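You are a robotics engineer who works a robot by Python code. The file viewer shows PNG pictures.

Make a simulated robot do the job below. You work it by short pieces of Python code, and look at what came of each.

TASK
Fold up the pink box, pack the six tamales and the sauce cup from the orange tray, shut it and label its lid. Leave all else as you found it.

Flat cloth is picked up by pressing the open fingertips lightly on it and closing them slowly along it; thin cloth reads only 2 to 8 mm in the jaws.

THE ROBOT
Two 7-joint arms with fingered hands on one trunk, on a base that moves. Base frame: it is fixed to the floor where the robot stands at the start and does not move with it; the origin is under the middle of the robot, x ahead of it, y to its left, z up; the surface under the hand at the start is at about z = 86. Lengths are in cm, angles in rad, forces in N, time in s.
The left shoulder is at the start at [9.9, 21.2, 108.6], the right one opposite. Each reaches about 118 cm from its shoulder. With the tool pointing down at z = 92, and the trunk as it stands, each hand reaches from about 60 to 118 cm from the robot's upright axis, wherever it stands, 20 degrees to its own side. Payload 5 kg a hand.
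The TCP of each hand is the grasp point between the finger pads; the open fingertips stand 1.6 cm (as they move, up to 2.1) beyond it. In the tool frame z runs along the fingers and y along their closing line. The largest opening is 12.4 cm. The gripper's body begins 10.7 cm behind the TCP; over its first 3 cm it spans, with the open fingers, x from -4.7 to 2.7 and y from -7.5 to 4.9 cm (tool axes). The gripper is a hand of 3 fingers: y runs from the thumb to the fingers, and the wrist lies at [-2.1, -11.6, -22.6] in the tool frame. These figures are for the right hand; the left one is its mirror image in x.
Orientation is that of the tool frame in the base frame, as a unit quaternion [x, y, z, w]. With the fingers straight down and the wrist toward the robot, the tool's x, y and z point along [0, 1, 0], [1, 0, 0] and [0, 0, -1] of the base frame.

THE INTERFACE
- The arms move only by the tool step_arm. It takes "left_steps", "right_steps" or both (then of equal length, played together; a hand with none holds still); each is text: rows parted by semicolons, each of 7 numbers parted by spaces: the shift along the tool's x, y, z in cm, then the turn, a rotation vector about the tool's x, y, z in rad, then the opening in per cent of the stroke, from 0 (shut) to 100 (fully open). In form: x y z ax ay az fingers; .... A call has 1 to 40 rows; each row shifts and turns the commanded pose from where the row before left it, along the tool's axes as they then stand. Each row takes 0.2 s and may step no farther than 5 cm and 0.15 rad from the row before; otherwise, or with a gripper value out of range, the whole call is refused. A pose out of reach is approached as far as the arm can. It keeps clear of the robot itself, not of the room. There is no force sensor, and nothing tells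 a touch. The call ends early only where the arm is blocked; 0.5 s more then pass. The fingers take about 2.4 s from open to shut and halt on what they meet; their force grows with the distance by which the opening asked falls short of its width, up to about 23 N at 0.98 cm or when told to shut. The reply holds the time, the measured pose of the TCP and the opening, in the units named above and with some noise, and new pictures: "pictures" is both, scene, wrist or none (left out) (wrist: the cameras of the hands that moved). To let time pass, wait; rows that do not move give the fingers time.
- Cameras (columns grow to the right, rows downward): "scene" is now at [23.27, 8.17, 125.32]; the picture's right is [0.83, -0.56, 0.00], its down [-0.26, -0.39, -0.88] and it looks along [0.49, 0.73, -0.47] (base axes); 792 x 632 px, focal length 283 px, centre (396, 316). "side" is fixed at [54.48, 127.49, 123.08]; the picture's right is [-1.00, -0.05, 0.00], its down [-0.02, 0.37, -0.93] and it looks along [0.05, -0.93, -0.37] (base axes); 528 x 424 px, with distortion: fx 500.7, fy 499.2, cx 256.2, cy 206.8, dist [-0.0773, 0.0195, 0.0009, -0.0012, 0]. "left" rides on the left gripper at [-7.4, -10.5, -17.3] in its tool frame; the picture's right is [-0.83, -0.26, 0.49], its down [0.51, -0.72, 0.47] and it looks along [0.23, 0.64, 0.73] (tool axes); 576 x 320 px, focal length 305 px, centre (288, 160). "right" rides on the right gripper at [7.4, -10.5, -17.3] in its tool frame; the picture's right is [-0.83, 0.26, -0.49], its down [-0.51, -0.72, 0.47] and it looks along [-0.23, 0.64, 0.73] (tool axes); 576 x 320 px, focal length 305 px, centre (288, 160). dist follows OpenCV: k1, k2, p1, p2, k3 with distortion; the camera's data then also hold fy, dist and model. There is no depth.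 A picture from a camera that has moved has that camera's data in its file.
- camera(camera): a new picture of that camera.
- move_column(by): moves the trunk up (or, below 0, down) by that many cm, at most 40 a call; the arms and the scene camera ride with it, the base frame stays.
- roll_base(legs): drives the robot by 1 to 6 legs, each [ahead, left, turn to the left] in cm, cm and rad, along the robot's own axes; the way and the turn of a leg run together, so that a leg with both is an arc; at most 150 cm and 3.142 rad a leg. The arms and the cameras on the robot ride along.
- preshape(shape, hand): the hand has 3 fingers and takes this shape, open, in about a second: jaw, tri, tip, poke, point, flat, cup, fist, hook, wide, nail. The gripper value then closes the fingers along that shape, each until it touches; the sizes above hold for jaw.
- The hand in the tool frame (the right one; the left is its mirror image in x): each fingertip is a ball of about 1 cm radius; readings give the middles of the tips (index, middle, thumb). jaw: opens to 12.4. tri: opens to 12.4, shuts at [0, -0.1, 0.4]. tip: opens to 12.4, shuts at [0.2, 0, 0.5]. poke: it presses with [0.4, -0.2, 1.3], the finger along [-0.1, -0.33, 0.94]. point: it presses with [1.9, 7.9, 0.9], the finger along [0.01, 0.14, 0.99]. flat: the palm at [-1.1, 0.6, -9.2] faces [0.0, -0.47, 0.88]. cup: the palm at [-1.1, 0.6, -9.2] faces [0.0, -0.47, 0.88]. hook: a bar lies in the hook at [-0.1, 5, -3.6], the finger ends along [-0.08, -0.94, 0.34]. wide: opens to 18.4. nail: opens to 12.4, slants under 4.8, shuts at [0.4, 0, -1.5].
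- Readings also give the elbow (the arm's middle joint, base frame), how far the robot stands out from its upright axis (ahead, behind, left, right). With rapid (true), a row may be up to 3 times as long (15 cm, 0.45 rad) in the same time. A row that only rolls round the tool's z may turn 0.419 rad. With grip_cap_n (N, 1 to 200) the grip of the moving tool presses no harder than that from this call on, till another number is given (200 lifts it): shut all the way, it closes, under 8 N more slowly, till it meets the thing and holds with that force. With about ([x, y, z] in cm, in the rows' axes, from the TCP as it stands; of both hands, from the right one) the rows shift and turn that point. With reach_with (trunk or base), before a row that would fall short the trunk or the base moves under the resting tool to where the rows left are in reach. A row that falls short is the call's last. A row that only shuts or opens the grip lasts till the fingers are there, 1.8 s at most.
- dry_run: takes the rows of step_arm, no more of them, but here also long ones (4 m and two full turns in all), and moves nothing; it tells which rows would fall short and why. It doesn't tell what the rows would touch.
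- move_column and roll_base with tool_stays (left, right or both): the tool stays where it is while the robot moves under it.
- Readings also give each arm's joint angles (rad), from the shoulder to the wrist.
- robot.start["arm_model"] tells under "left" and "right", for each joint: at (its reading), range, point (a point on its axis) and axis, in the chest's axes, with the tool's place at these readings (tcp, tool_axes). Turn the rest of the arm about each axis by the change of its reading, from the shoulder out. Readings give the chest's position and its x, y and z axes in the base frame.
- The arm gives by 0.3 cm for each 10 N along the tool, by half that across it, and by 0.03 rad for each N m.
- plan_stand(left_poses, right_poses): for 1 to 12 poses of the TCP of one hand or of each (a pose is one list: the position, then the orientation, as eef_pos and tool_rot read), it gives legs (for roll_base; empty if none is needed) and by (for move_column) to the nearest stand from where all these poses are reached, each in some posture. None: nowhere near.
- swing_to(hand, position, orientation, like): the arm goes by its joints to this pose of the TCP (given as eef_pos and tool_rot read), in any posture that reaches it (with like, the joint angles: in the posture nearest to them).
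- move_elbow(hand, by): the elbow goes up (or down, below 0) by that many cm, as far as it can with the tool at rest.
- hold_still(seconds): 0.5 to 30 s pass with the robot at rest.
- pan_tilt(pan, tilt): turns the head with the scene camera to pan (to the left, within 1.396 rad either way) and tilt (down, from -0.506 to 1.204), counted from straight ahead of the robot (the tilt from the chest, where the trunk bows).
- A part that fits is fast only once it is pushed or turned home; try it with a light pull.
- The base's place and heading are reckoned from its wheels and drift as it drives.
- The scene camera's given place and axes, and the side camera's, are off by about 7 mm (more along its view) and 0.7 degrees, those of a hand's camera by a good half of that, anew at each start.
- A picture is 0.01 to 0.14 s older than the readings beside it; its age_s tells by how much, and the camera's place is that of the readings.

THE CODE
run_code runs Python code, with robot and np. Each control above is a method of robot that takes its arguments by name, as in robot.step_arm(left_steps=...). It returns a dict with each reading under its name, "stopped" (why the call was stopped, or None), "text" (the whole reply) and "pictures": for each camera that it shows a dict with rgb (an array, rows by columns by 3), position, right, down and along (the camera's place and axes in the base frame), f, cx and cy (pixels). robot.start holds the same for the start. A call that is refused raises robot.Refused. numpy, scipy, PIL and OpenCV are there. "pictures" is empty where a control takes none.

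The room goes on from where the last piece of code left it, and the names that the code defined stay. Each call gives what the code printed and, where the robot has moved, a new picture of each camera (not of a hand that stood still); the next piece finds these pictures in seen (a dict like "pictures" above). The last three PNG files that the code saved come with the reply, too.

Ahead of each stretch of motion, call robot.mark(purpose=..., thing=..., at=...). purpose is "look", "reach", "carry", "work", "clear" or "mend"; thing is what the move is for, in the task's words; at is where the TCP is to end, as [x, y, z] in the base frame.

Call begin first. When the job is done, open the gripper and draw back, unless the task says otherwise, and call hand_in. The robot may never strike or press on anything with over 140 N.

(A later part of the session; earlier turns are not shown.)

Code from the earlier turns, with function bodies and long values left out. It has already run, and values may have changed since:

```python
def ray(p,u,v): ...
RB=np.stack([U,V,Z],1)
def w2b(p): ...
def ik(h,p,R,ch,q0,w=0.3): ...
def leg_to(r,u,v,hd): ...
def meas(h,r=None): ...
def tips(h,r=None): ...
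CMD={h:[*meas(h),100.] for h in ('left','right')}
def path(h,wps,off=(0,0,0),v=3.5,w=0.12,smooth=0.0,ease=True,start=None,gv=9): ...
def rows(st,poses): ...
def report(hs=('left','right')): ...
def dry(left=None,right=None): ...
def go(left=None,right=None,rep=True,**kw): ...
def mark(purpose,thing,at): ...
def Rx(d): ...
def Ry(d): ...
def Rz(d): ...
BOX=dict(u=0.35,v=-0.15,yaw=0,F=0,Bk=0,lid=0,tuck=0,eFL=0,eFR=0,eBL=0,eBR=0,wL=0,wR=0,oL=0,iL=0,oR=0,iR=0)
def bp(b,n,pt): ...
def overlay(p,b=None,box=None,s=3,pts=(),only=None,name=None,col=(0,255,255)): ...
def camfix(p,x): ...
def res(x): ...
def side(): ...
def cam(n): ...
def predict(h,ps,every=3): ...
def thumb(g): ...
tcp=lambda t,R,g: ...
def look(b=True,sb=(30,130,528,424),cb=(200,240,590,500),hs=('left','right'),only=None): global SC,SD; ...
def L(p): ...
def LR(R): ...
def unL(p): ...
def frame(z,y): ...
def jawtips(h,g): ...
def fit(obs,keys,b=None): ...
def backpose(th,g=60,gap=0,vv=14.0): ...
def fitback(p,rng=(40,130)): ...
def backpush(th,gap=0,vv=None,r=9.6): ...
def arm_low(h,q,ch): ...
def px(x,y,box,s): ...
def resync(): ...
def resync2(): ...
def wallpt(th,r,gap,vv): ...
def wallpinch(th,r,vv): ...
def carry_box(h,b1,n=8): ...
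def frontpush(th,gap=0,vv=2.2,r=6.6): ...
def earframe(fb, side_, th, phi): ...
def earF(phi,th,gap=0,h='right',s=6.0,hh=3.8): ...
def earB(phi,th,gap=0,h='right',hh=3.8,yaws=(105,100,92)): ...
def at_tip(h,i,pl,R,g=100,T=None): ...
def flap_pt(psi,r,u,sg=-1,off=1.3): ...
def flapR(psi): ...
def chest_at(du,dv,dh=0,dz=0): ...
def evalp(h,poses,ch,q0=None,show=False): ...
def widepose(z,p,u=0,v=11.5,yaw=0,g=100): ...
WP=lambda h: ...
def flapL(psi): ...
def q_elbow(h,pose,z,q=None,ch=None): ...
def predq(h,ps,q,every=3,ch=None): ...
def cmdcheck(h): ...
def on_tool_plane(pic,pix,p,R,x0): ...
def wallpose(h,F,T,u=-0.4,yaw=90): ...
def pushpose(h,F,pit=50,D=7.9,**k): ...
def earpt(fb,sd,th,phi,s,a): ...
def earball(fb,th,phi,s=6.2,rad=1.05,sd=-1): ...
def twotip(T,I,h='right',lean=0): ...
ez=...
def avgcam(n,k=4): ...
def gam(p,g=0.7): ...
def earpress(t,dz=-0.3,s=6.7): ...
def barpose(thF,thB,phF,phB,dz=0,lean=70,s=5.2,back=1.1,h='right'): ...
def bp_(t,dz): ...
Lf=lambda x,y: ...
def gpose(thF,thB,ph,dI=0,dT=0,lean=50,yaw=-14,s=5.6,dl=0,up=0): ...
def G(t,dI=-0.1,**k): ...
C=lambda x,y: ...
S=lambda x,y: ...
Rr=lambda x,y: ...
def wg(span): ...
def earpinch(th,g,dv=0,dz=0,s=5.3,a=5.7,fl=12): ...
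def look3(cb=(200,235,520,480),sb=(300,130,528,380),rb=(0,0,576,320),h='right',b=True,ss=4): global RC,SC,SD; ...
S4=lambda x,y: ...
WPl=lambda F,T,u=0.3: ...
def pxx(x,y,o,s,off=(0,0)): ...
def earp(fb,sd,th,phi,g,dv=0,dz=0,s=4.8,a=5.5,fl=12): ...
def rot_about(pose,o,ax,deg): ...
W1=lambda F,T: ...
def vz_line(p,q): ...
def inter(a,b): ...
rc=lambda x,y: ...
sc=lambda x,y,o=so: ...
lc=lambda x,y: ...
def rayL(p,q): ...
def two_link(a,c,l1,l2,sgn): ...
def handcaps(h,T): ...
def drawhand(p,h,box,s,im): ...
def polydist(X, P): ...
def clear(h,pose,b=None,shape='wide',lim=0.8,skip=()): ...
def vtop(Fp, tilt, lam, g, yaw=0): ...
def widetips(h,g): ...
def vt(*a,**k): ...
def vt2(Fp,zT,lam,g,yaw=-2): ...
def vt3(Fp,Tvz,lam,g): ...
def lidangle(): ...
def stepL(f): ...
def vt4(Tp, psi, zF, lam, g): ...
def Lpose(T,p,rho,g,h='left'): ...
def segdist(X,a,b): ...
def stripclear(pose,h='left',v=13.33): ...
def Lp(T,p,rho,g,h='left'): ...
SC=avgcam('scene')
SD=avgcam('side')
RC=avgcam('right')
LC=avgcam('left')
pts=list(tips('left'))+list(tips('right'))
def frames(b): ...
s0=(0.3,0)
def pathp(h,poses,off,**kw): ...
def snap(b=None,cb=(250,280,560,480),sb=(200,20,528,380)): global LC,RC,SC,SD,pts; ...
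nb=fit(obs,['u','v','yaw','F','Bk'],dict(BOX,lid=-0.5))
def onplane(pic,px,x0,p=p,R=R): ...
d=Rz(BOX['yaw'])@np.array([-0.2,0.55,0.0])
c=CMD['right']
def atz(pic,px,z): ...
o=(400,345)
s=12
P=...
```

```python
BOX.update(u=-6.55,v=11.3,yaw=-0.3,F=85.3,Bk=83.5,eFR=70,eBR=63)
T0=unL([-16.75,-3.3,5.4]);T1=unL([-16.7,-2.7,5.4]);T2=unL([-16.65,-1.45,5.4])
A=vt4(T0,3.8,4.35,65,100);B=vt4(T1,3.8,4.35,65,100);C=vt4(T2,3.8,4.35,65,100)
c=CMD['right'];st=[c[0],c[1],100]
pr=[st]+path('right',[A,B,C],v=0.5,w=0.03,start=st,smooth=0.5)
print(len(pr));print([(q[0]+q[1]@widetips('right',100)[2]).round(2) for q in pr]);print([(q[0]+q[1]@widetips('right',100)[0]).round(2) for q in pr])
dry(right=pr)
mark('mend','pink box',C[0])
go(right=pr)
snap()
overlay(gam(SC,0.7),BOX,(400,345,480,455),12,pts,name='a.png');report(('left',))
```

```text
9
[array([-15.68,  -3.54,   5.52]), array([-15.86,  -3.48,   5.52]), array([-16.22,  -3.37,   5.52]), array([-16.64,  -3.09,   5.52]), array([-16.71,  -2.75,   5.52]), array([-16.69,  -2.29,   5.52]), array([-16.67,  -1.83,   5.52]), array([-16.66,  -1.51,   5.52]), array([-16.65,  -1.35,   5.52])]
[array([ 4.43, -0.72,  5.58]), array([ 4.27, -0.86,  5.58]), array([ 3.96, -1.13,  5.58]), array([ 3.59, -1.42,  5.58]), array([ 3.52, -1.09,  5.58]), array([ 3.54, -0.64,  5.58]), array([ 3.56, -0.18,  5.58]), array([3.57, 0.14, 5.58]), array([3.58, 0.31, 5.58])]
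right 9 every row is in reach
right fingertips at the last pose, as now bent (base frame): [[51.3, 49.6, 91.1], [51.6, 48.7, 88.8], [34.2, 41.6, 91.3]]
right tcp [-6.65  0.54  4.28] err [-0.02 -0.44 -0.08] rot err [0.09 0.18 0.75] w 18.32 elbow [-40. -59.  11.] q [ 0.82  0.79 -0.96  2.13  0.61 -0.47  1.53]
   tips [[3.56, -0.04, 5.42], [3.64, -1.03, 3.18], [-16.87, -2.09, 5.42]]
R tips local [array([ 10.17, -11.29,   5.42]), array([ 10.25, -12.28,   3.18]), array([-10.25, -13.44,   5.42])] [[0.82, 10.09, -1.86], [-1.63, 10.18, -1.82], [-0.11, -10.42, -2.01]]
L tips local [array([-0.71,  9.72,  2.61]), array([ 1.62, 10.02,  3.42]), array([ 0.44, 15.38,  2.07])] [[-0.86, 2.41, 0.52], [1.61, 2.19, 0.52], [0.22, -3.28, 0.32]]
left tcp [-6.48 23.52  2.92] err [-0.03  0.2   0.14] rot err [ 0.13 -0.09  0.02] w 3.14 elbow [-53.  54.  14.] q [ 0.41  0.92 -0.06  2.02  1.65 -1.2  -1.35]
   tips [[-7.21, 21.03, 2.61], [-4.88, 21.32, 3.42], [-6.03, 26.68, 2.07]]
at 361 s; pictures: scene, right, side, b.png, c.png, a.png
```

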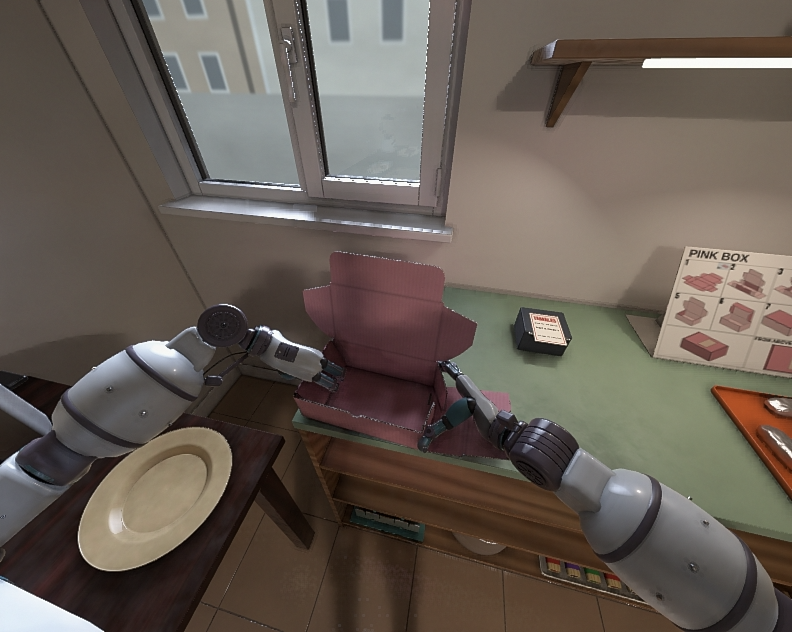

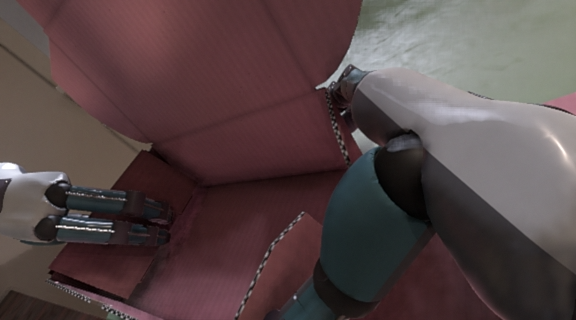

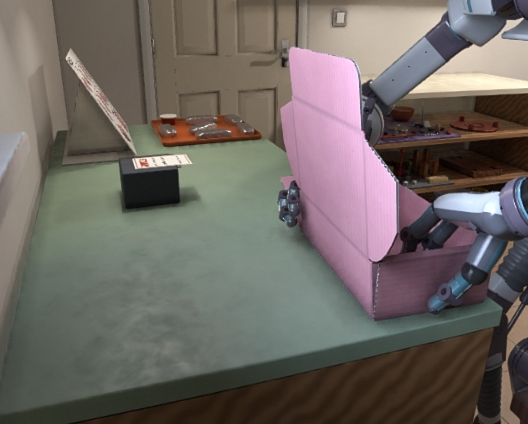

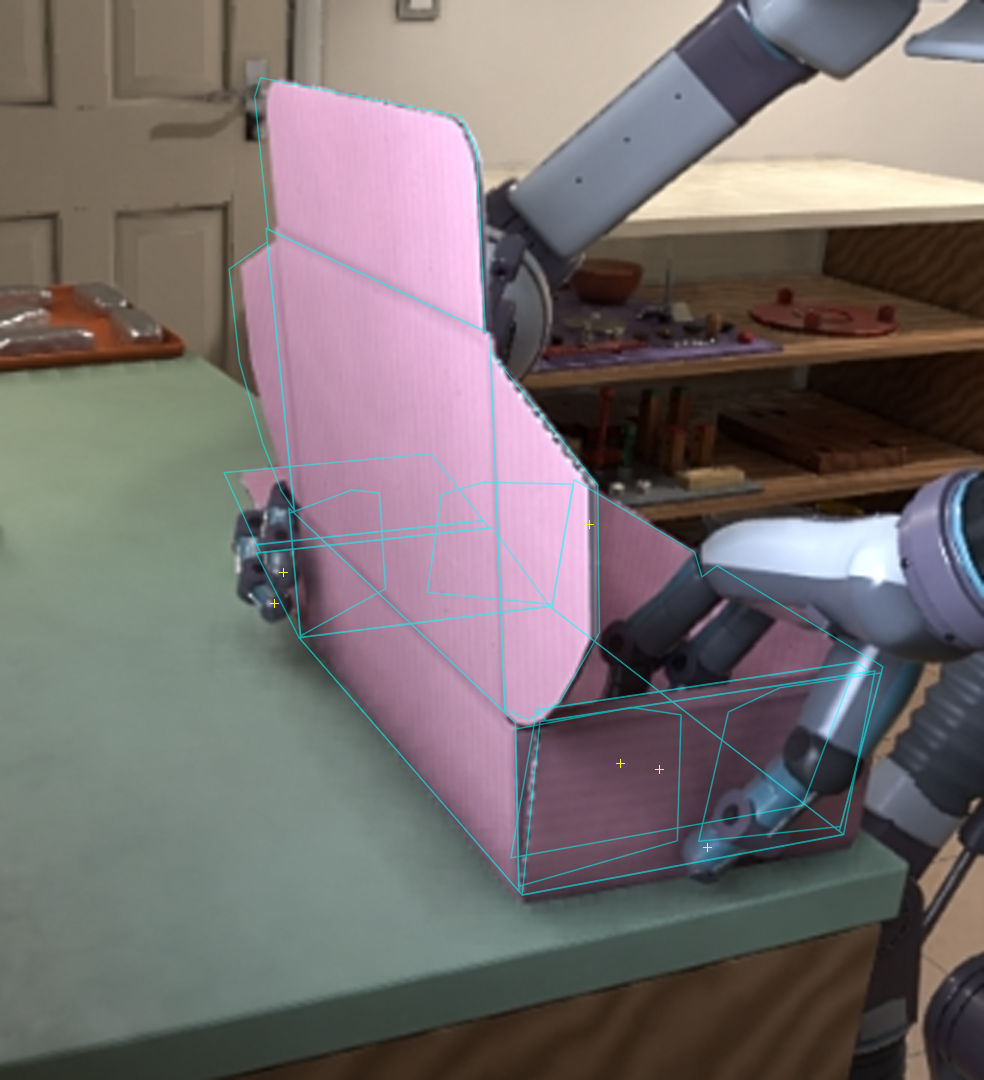

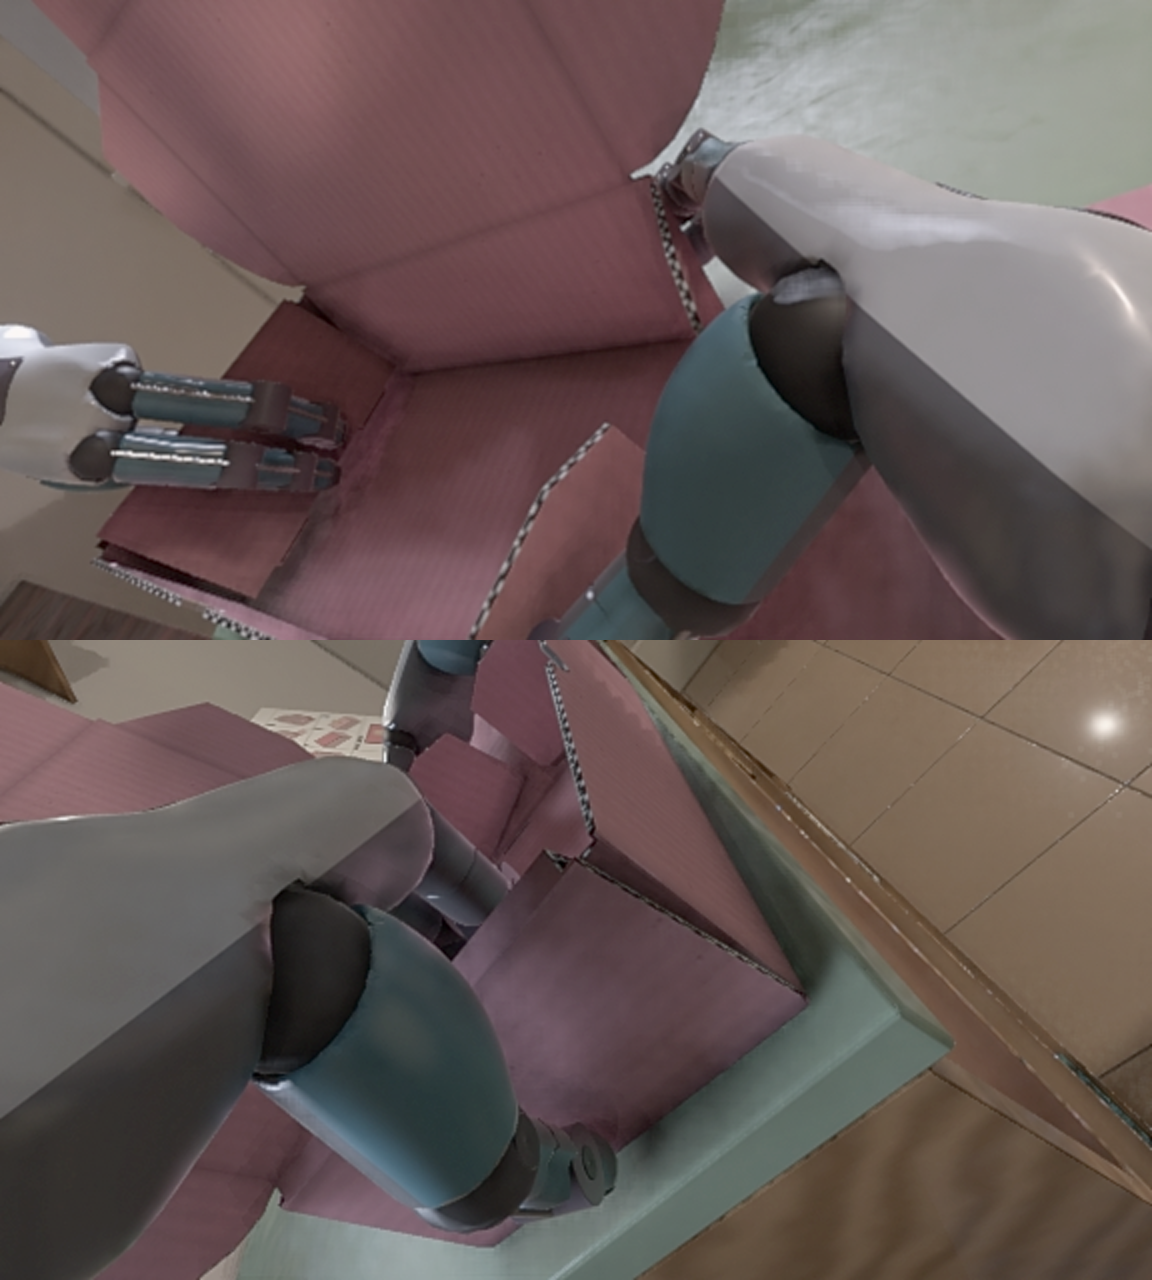

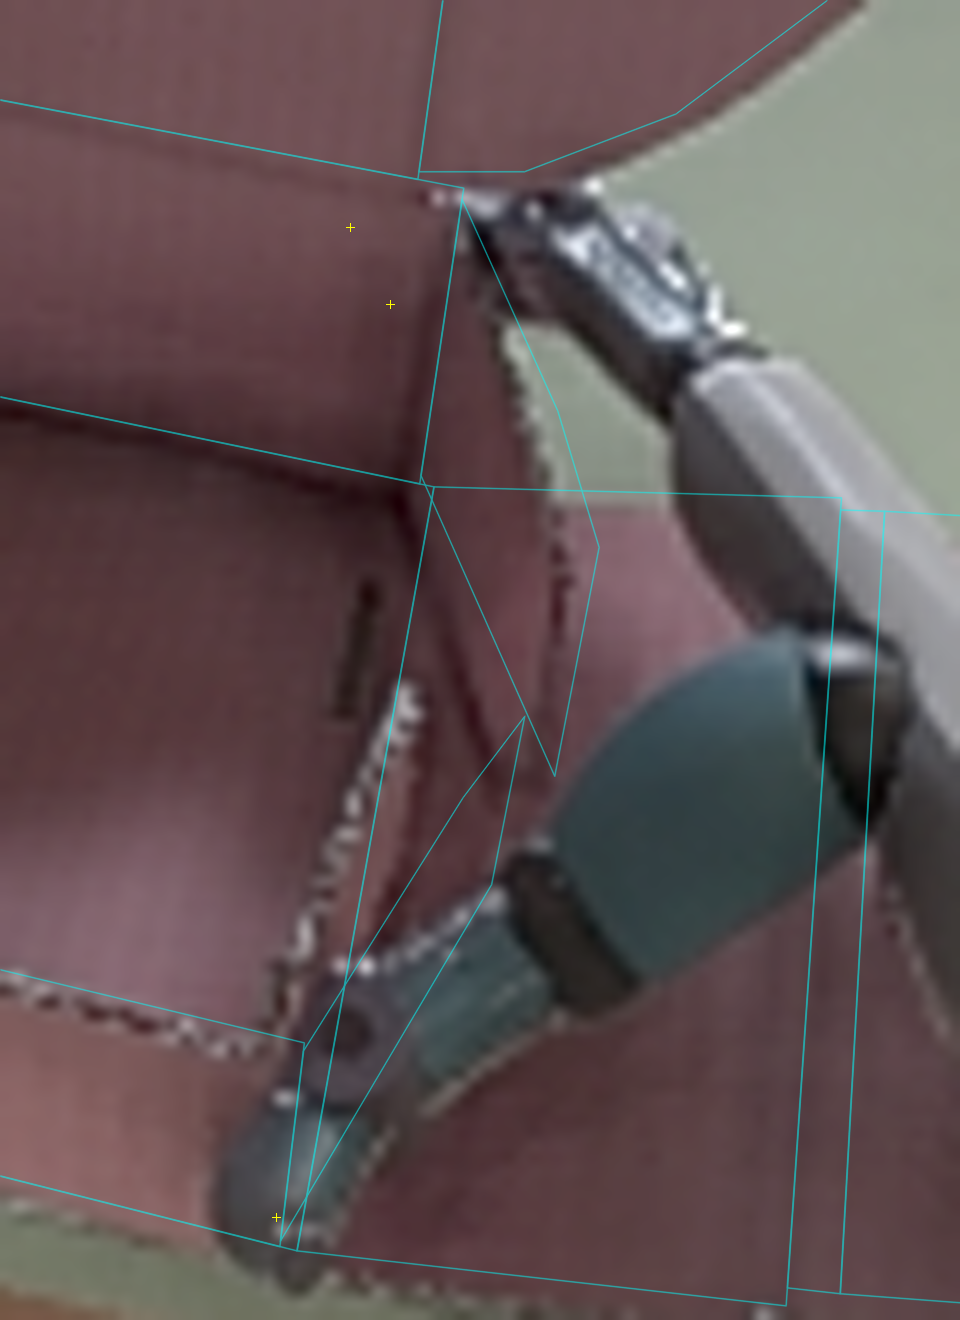

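```python
c=CMD['right'];d=np.array([0,0.7,0.0])
mark('work','pink box',c[0]+d)
go(right=[[c[0]+0.3*d,c[1],100],[c[0]+0.7*d,c[1],100],[c[0]+d,c[1],100],[c[0]+d,c[1],100],[c[0]+d,c[1],80],[c[0]+d,c[1],80],[c[0]+d,c[1],80]])
snap()
overlay(gam(SC,0.7),BOX,(400,345,480,455),12,pts,name='a.png');report(('left',))
```

```text
right tcp [-6.75  1.33  4.36] err [-0.13 -0.36 -0.  ] rot err [0.04 0.47 1.23] w 16.86 elbow [-40. -58.  10.] q [ 0.83  0.78 -0.97  2.13  0.61 -0.48  1.52]
   tips [[2.98, 1.18, 5.35], [2.02, 0.9, 2.8], [-16.57, -1.09, 5.25]]
R tips local [array([  9.59, -10.07,   5.35]), array([  8.63, -10.36,   2.8 ]), array([ -9.95, -12.44,   5.25])] [[0.88, 9.64, -1.46], [-1.56, 8.77, -0.55], [-0.26, -10.01, -1.64]]
L tips local [array([-0.62, 10.06,  2.48]), array([ 1.62, 10.27,  3.44]), array([ 0.58, 15.92,  1.86])] [[-0.89, 2.18, 0.56], [1.55, 2.08, 0.41], [0.23, -3.73, 0.41]]
left tcp [-6.39 23.63  2.88] err [0.06 0.32 0.1 ] rot err [ 0.08 -0.2   0.15] w 3.05 elbow [-53.  54.  14.] q [ 0.41  0.92 -0.06  2.02  1.64 -1.2  -1.35]
   tips [[-7.11, 21.36, 2.48], [-4.87, 21.56, 3.44], [-5.89, 27.22, 1.86]]
at 363 s; pictures: scene, right, side, b.png, c.png, a.png
```

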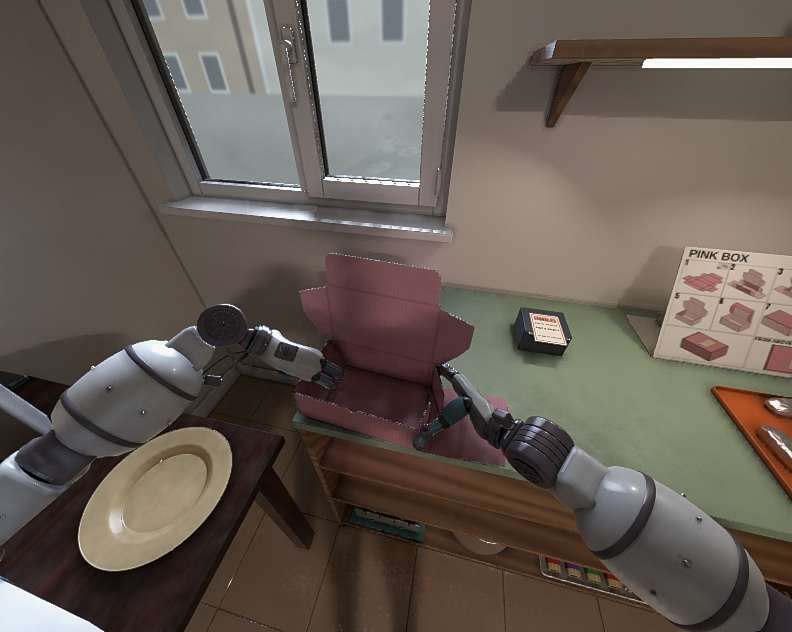

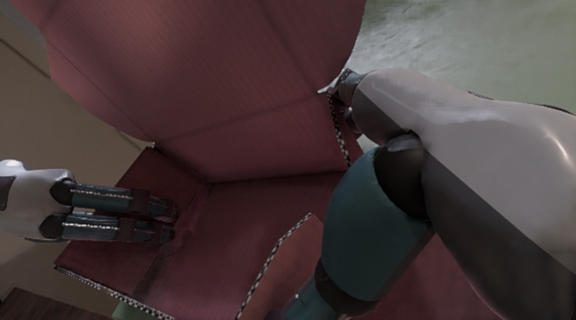

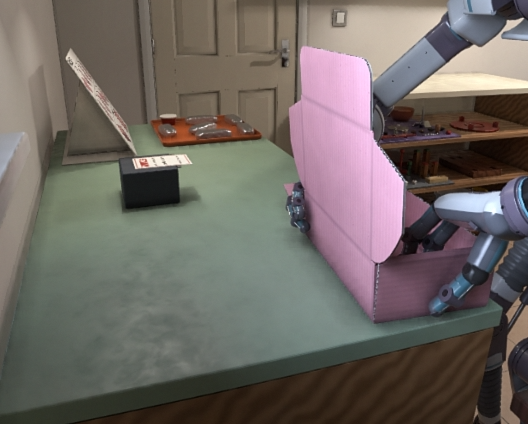

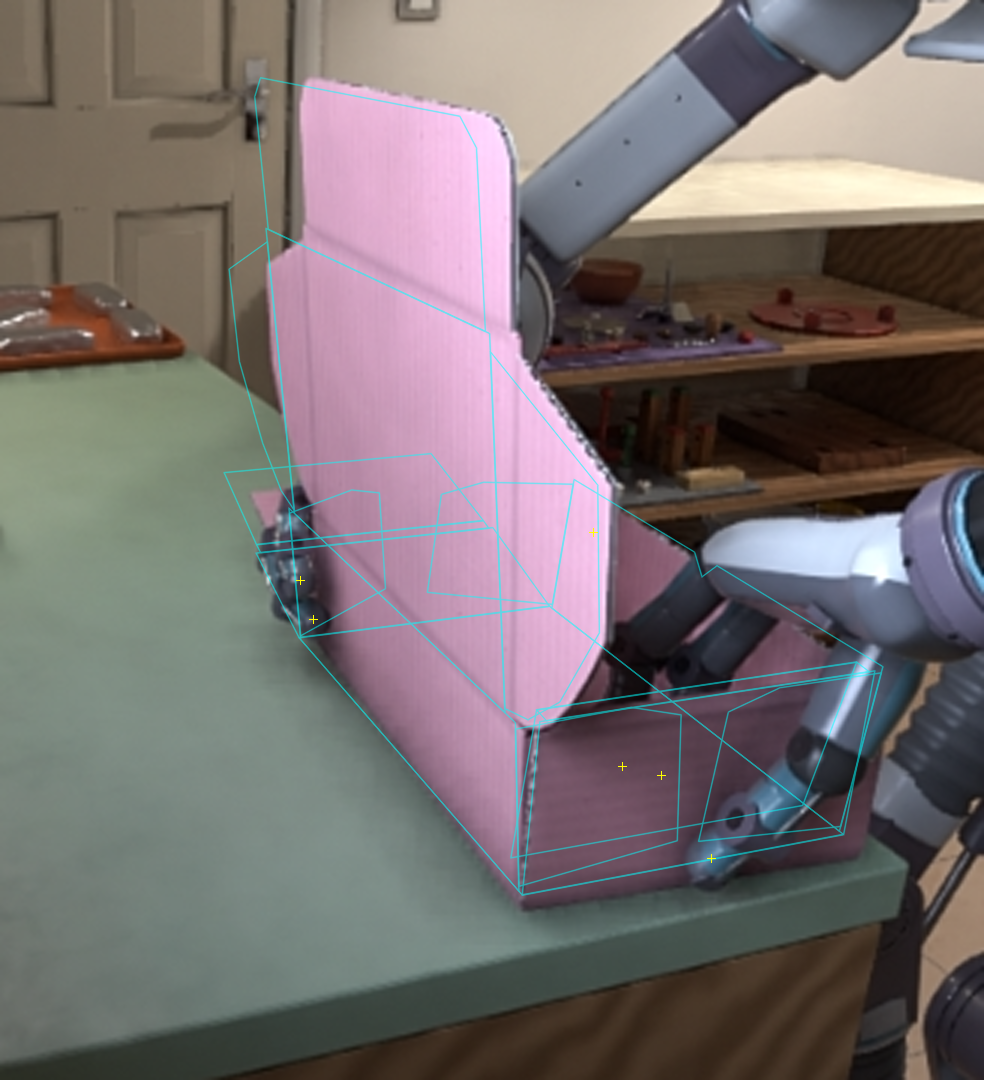

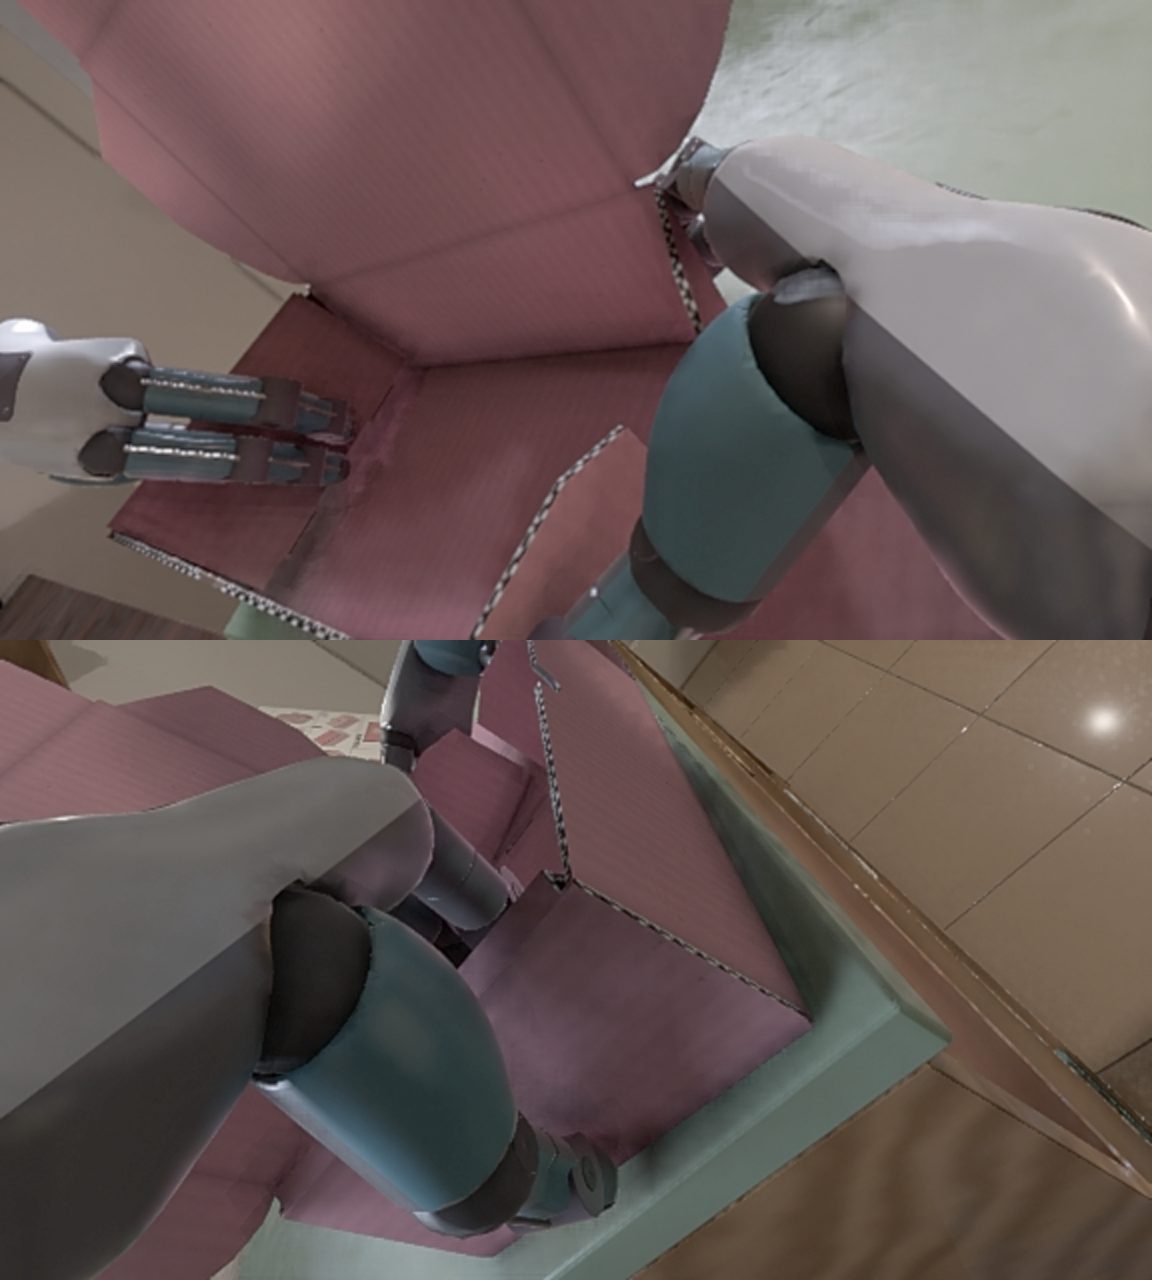

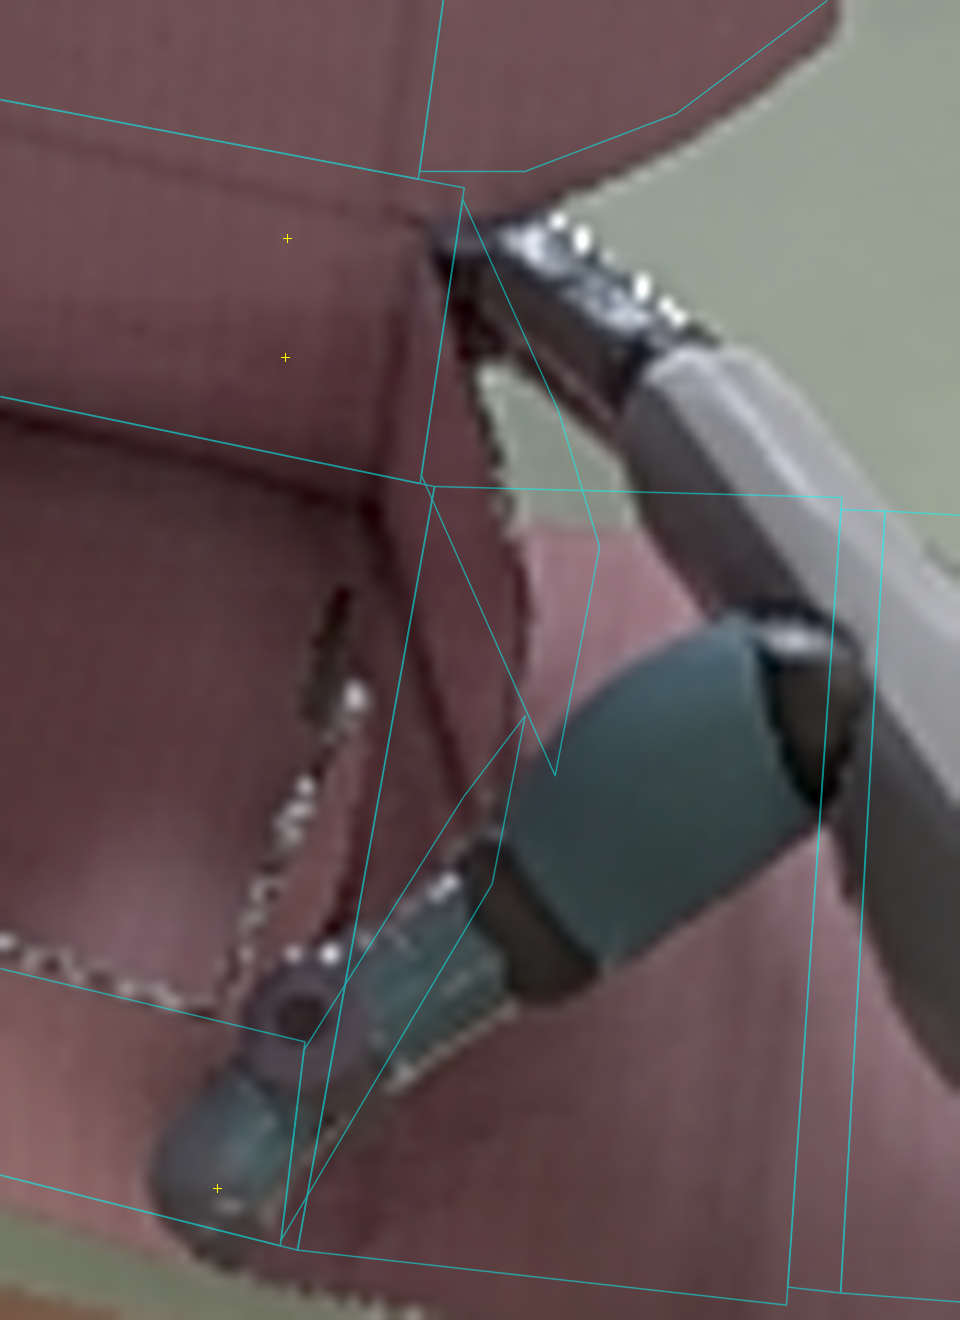

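```python
o=(400,345);s=12
obs=[(SC,('F',(-8.3,-13.45)),pxx(228,1015,o,s,s0)),(SC,('Bk',(0,-13.45)),pxx(372,512,o,s,s0)),(SC,('Bk',(8.3,-13.45)),pxx(428,232,o,s,s0)),
(SC,('wR',(12.5,-7.5)),(474.5-.3,320.5)),(SC,('wL',(12.5,7.5)),(298.5-1.3,290.3)),
(SD,('Bk',(0,13.45)),pxx(527,908,(200,20),3)),(SD,('oL',(-8.2,0)),pxx(858,856,(200,20),3)),(SD,('wL',(12.5,7.5)),pxx(614,490,(200,20),3)),(SD,('wR',(12.5,-7.5)),pxx(268,265,(200,20),3)),
(LC,('F',(0,13.45)),(405+10,190+12)),(LC,('F',(-8.3,13.45)),(285+10,119+12))]
nb=fit(obs,['u','v','yaw','F','Bk'],dict(BOX,lid=-0.5))
b=dict(BOX,**nb)
P0,R0=frames(b)['floor']
print([((t-P0)@R0).round(2) for t in pts]); print(R0.T@meas('right')[1])
overlay(gam(SC,0.7),b,(280,280,530,480),6,pts,name='a.png');overlay(gam(RC,0.6),None,(40,120,240,320),6,name='b.png')
overlay(gam(SD,0.8),b,(340,220,528,340),7,name='c.png');
```

```text
{'u': -6.6, 'v': 12.8, 'yaw': -3.0, 'F': 89.7, 'Bk': 85.6} res 4.6
[array([-0.93,  8.51,  2.33]), array([1.29, 8.82, 3.29]), array([-0.01, 14.42,  1.71]), array([ 10.19, -11.13,   5.2 ]), array([  9.24, -11.46,   2.65]), array([ -9.22, -14.4 ,   5.1 ])]
[[-0.02  0.99 -0.14]
 [ 0.42  0.13  0.9 ]
 [ 0.91 -0.04 -0.42]]
at 363 s; pictures: a.png, b.png, c.png
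```

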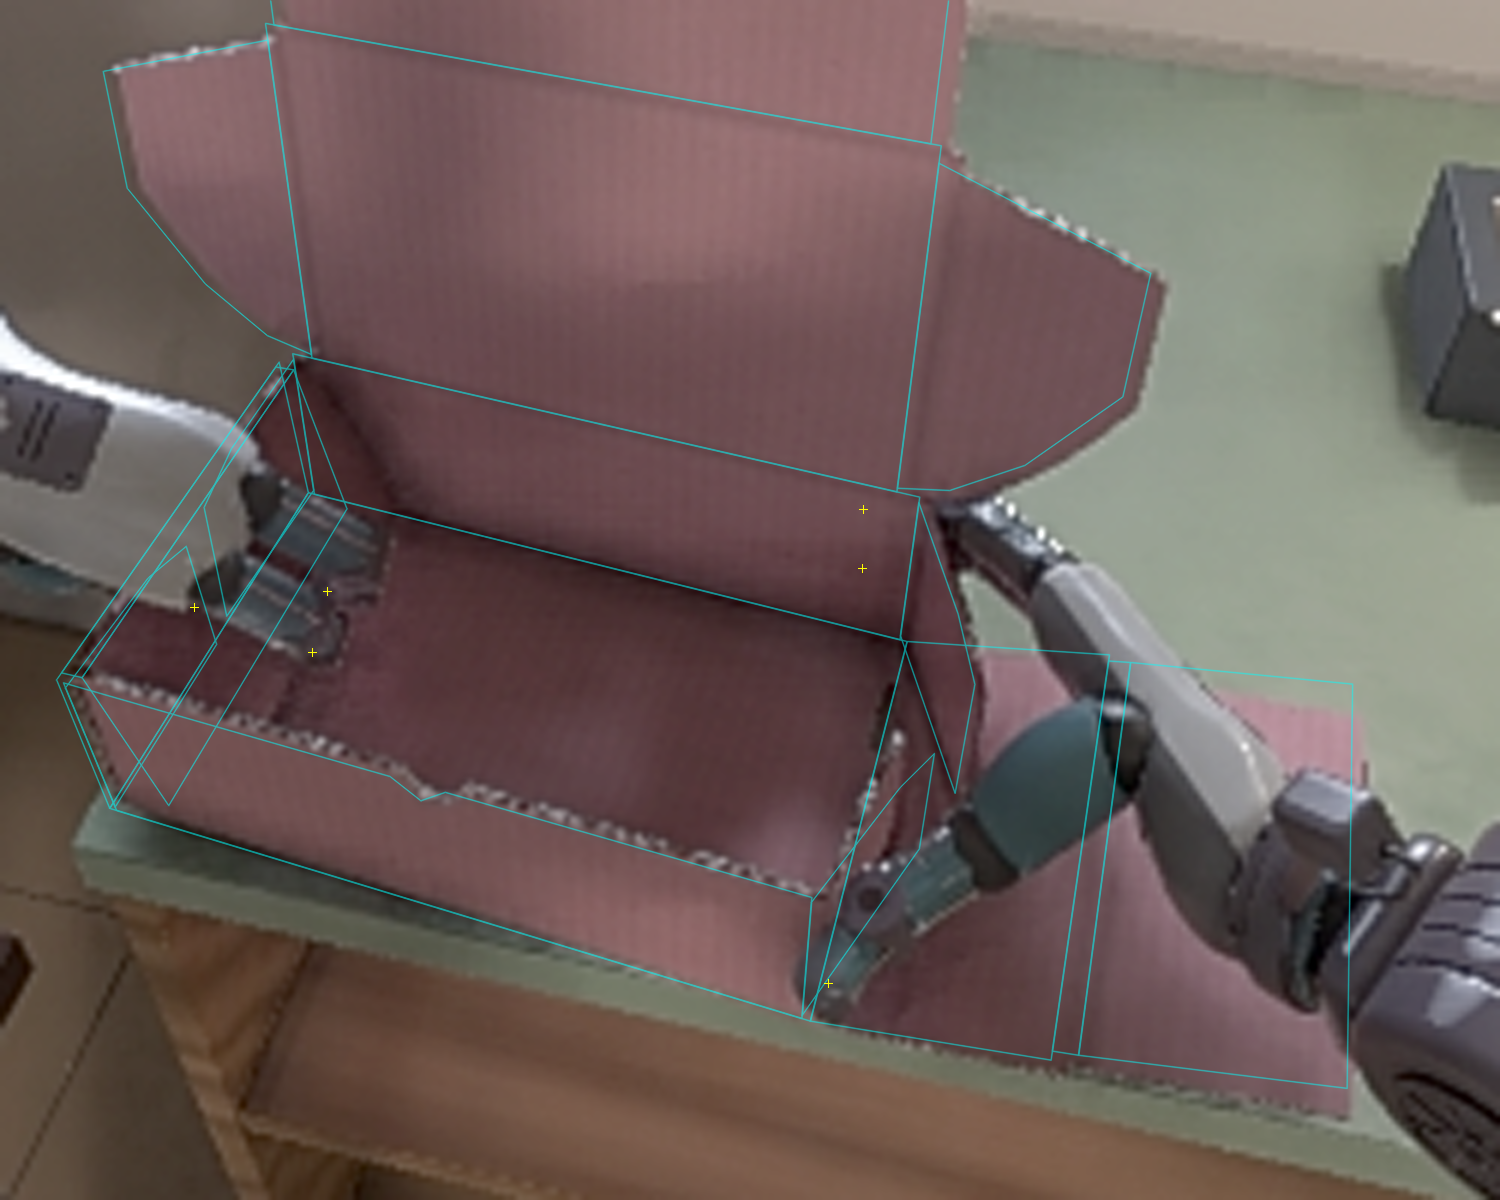

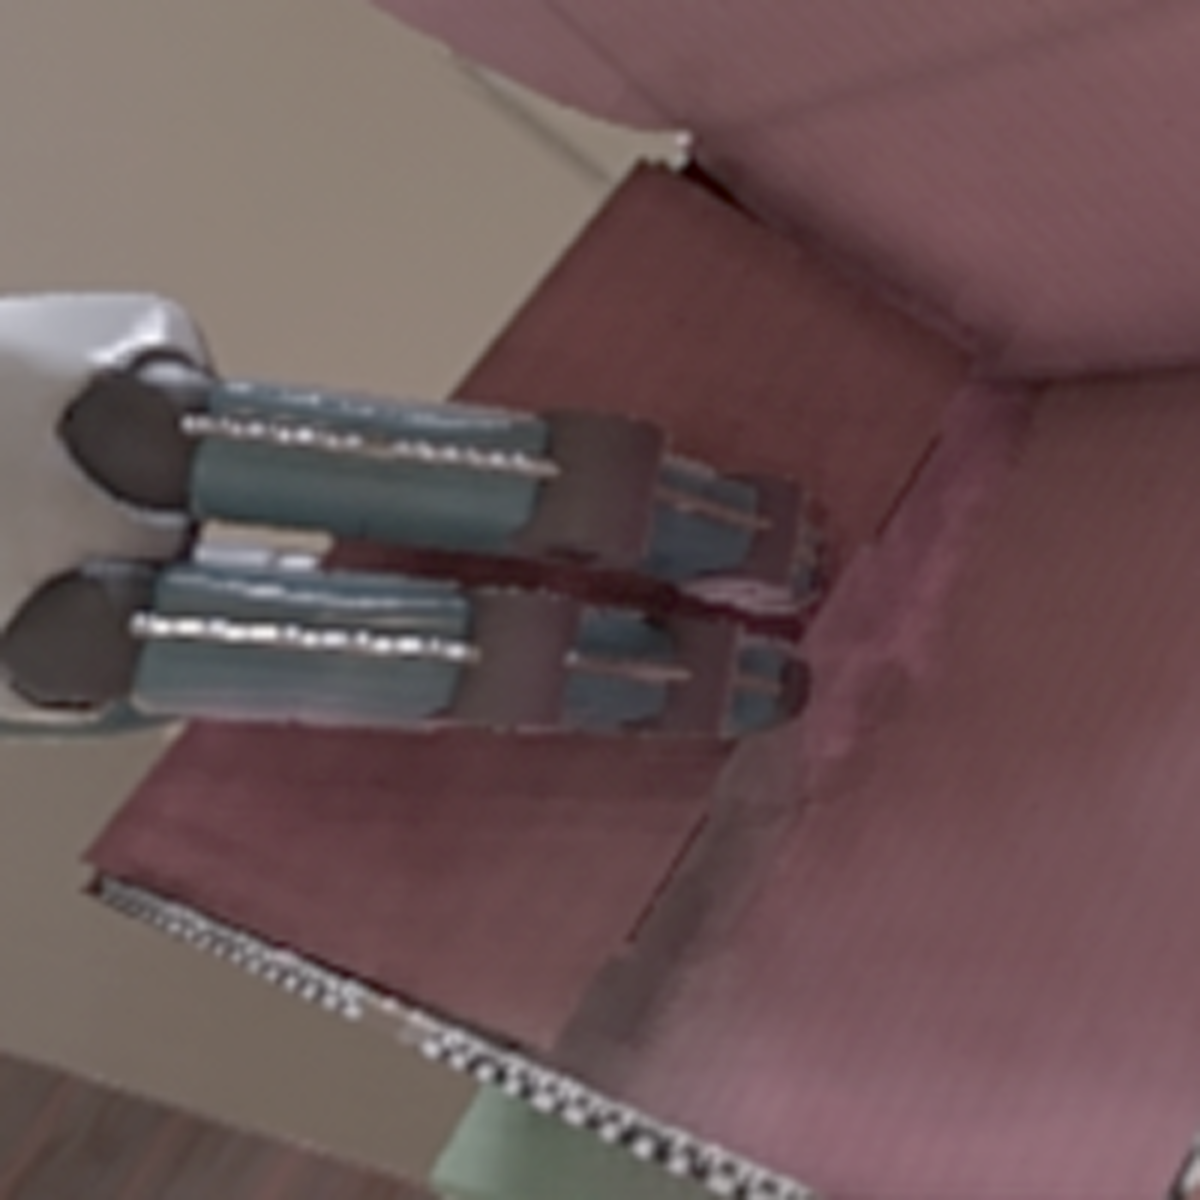

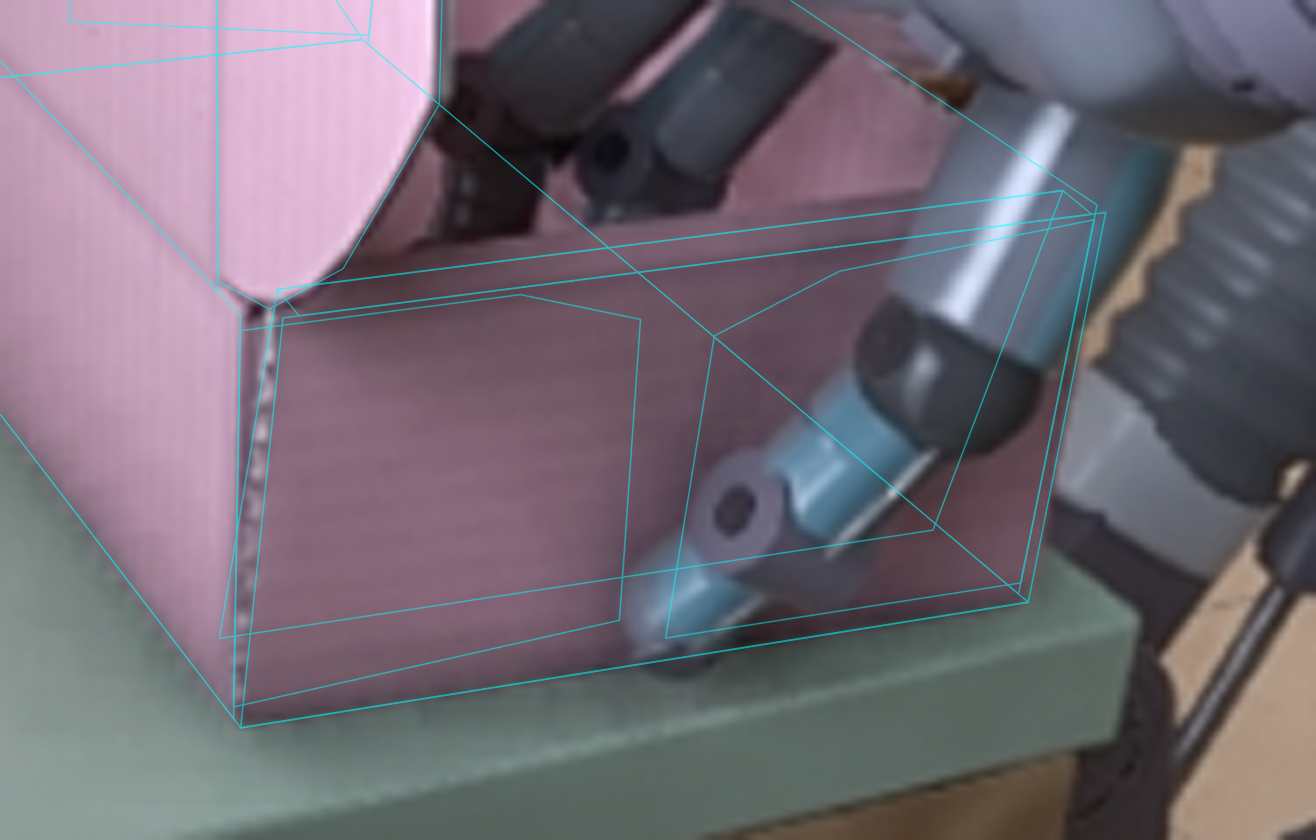

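```python
BOX.update(nb);BOX.update(eFR=82,oR=12)
c=CMD['right'];piv=np.array([-15.6,-0.3,5.2])
pr=[rot_about(c,piv,ez if 'ez' in globals() else (0,0,1),a) for a in (0.6,1.7,2.9,4.0,4.6,4.6)]
mark('work','pink box',pr[-1][0])
go(right=pr)
snap();report(('left',))
overlay(gam(SC,0.7),BOX,(400,345,480,455),12,pts,name='a.png');overlay(gam(SD,0.8),BOX,(340,220,528,340),7,name='b.png');
```

```text
Traceback (most recent call last):
  File "code168", line 3, in <module>
    pr=[rot_about(c,piv,ez if 'ez' in globals() else (0,0,1),a) for a in (0.6,1.7,2.9,4.0,4.6,4.6)]
        ~~~~~~~~~^^^^^^^^^^^^^^^^^^^^^^^^^^^^^^^^^^^^^^^^^^^^^^
  File "code109", line 7, in rot_about
    Q=Rot.from_rotvec(np.array(ax,float)/np.linalg.norm(ax)*np.radians(deg)).as_matrix();return [o+Q@(pose[0]-o),Q@pose[1],pose[2]]
      ~~~~~~~~~~~~~~~^^^^^^^^^^^^^^^^^^^^^^^^^^^^^^^^^^^^^^^^^^^^^^^^^^^^^^^
ValueError: Expected `rot_vec` to have shape (3,) or (N, 3), got ()
at 363 s; pictures: none, as the robot has not moved
```

```python
c=CMD['right'];piv=np.array([-15.6,-0.3,5.2])
pr=[rot_about(c,piv,(0,0,1),a) for a in (0.6,1.7,2.9,4.0,4.6,4.6)]
mark('work','pink box',pr[-1][0])
go(right=pr)
snap();report(('left',))
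overlay(gam(SC,0.7),BOX,(400,345,480,455),12,pts,name='a.png');overlay(gam(SD,0.8),BOX,(340,220,528,340),7,name='b.png');
```

```text
right tcp [-6.89  1.78  4.36] err [-0.07 -0.63 -0.  ] rot err [0.19 0.37 0.21] w 16.9 elbow [-38. -59.  12.] q [ 0.91  0.8  -1.05  2.1   0.72 -0.42  1.45]
   tips [[2.84, 2.23, 5.37], [1.95, 1.86, 2.82], [-16.5, -1.03, 5.26]]
R tips local [array([  9.99, -10.09,   5.37]), array([  9.12, -10.5 ,   2.82]), array([ -9.16, -14.34,   5.26])] [[0.88, 9.64, -1.46], [-1.57, 8.81, -0.59], [-0.13, -9.95, -1.47]]
L tips local [array([-0.87,  8.39,  2.65]), array([1.3 , 8.84, 3.48]), array([ 0.12, 14.44,  1.82])] [[-0.8, 2.34, 0.49], [1.55, 2.08, 0.41], [0.32, -3.75, 0.53]]
left tcp [-6.38 23.65  2.92] err [0.07 0.34 0.14] rot err [ 0.1  -0.09  0.14] w 3.06 elbow [-53.  54.  14.] q [ 0.41  0.92 -0.06  2.02  1.64 -1.2  -1.35]
   tips [[-7.05, 21.24, 2.65], [-4.87, 21.58, 3.48], [-5.76, 27.24, 1.82]]
at 364 s; pictures: scene, right, side, c.png, a.png, b.png
```

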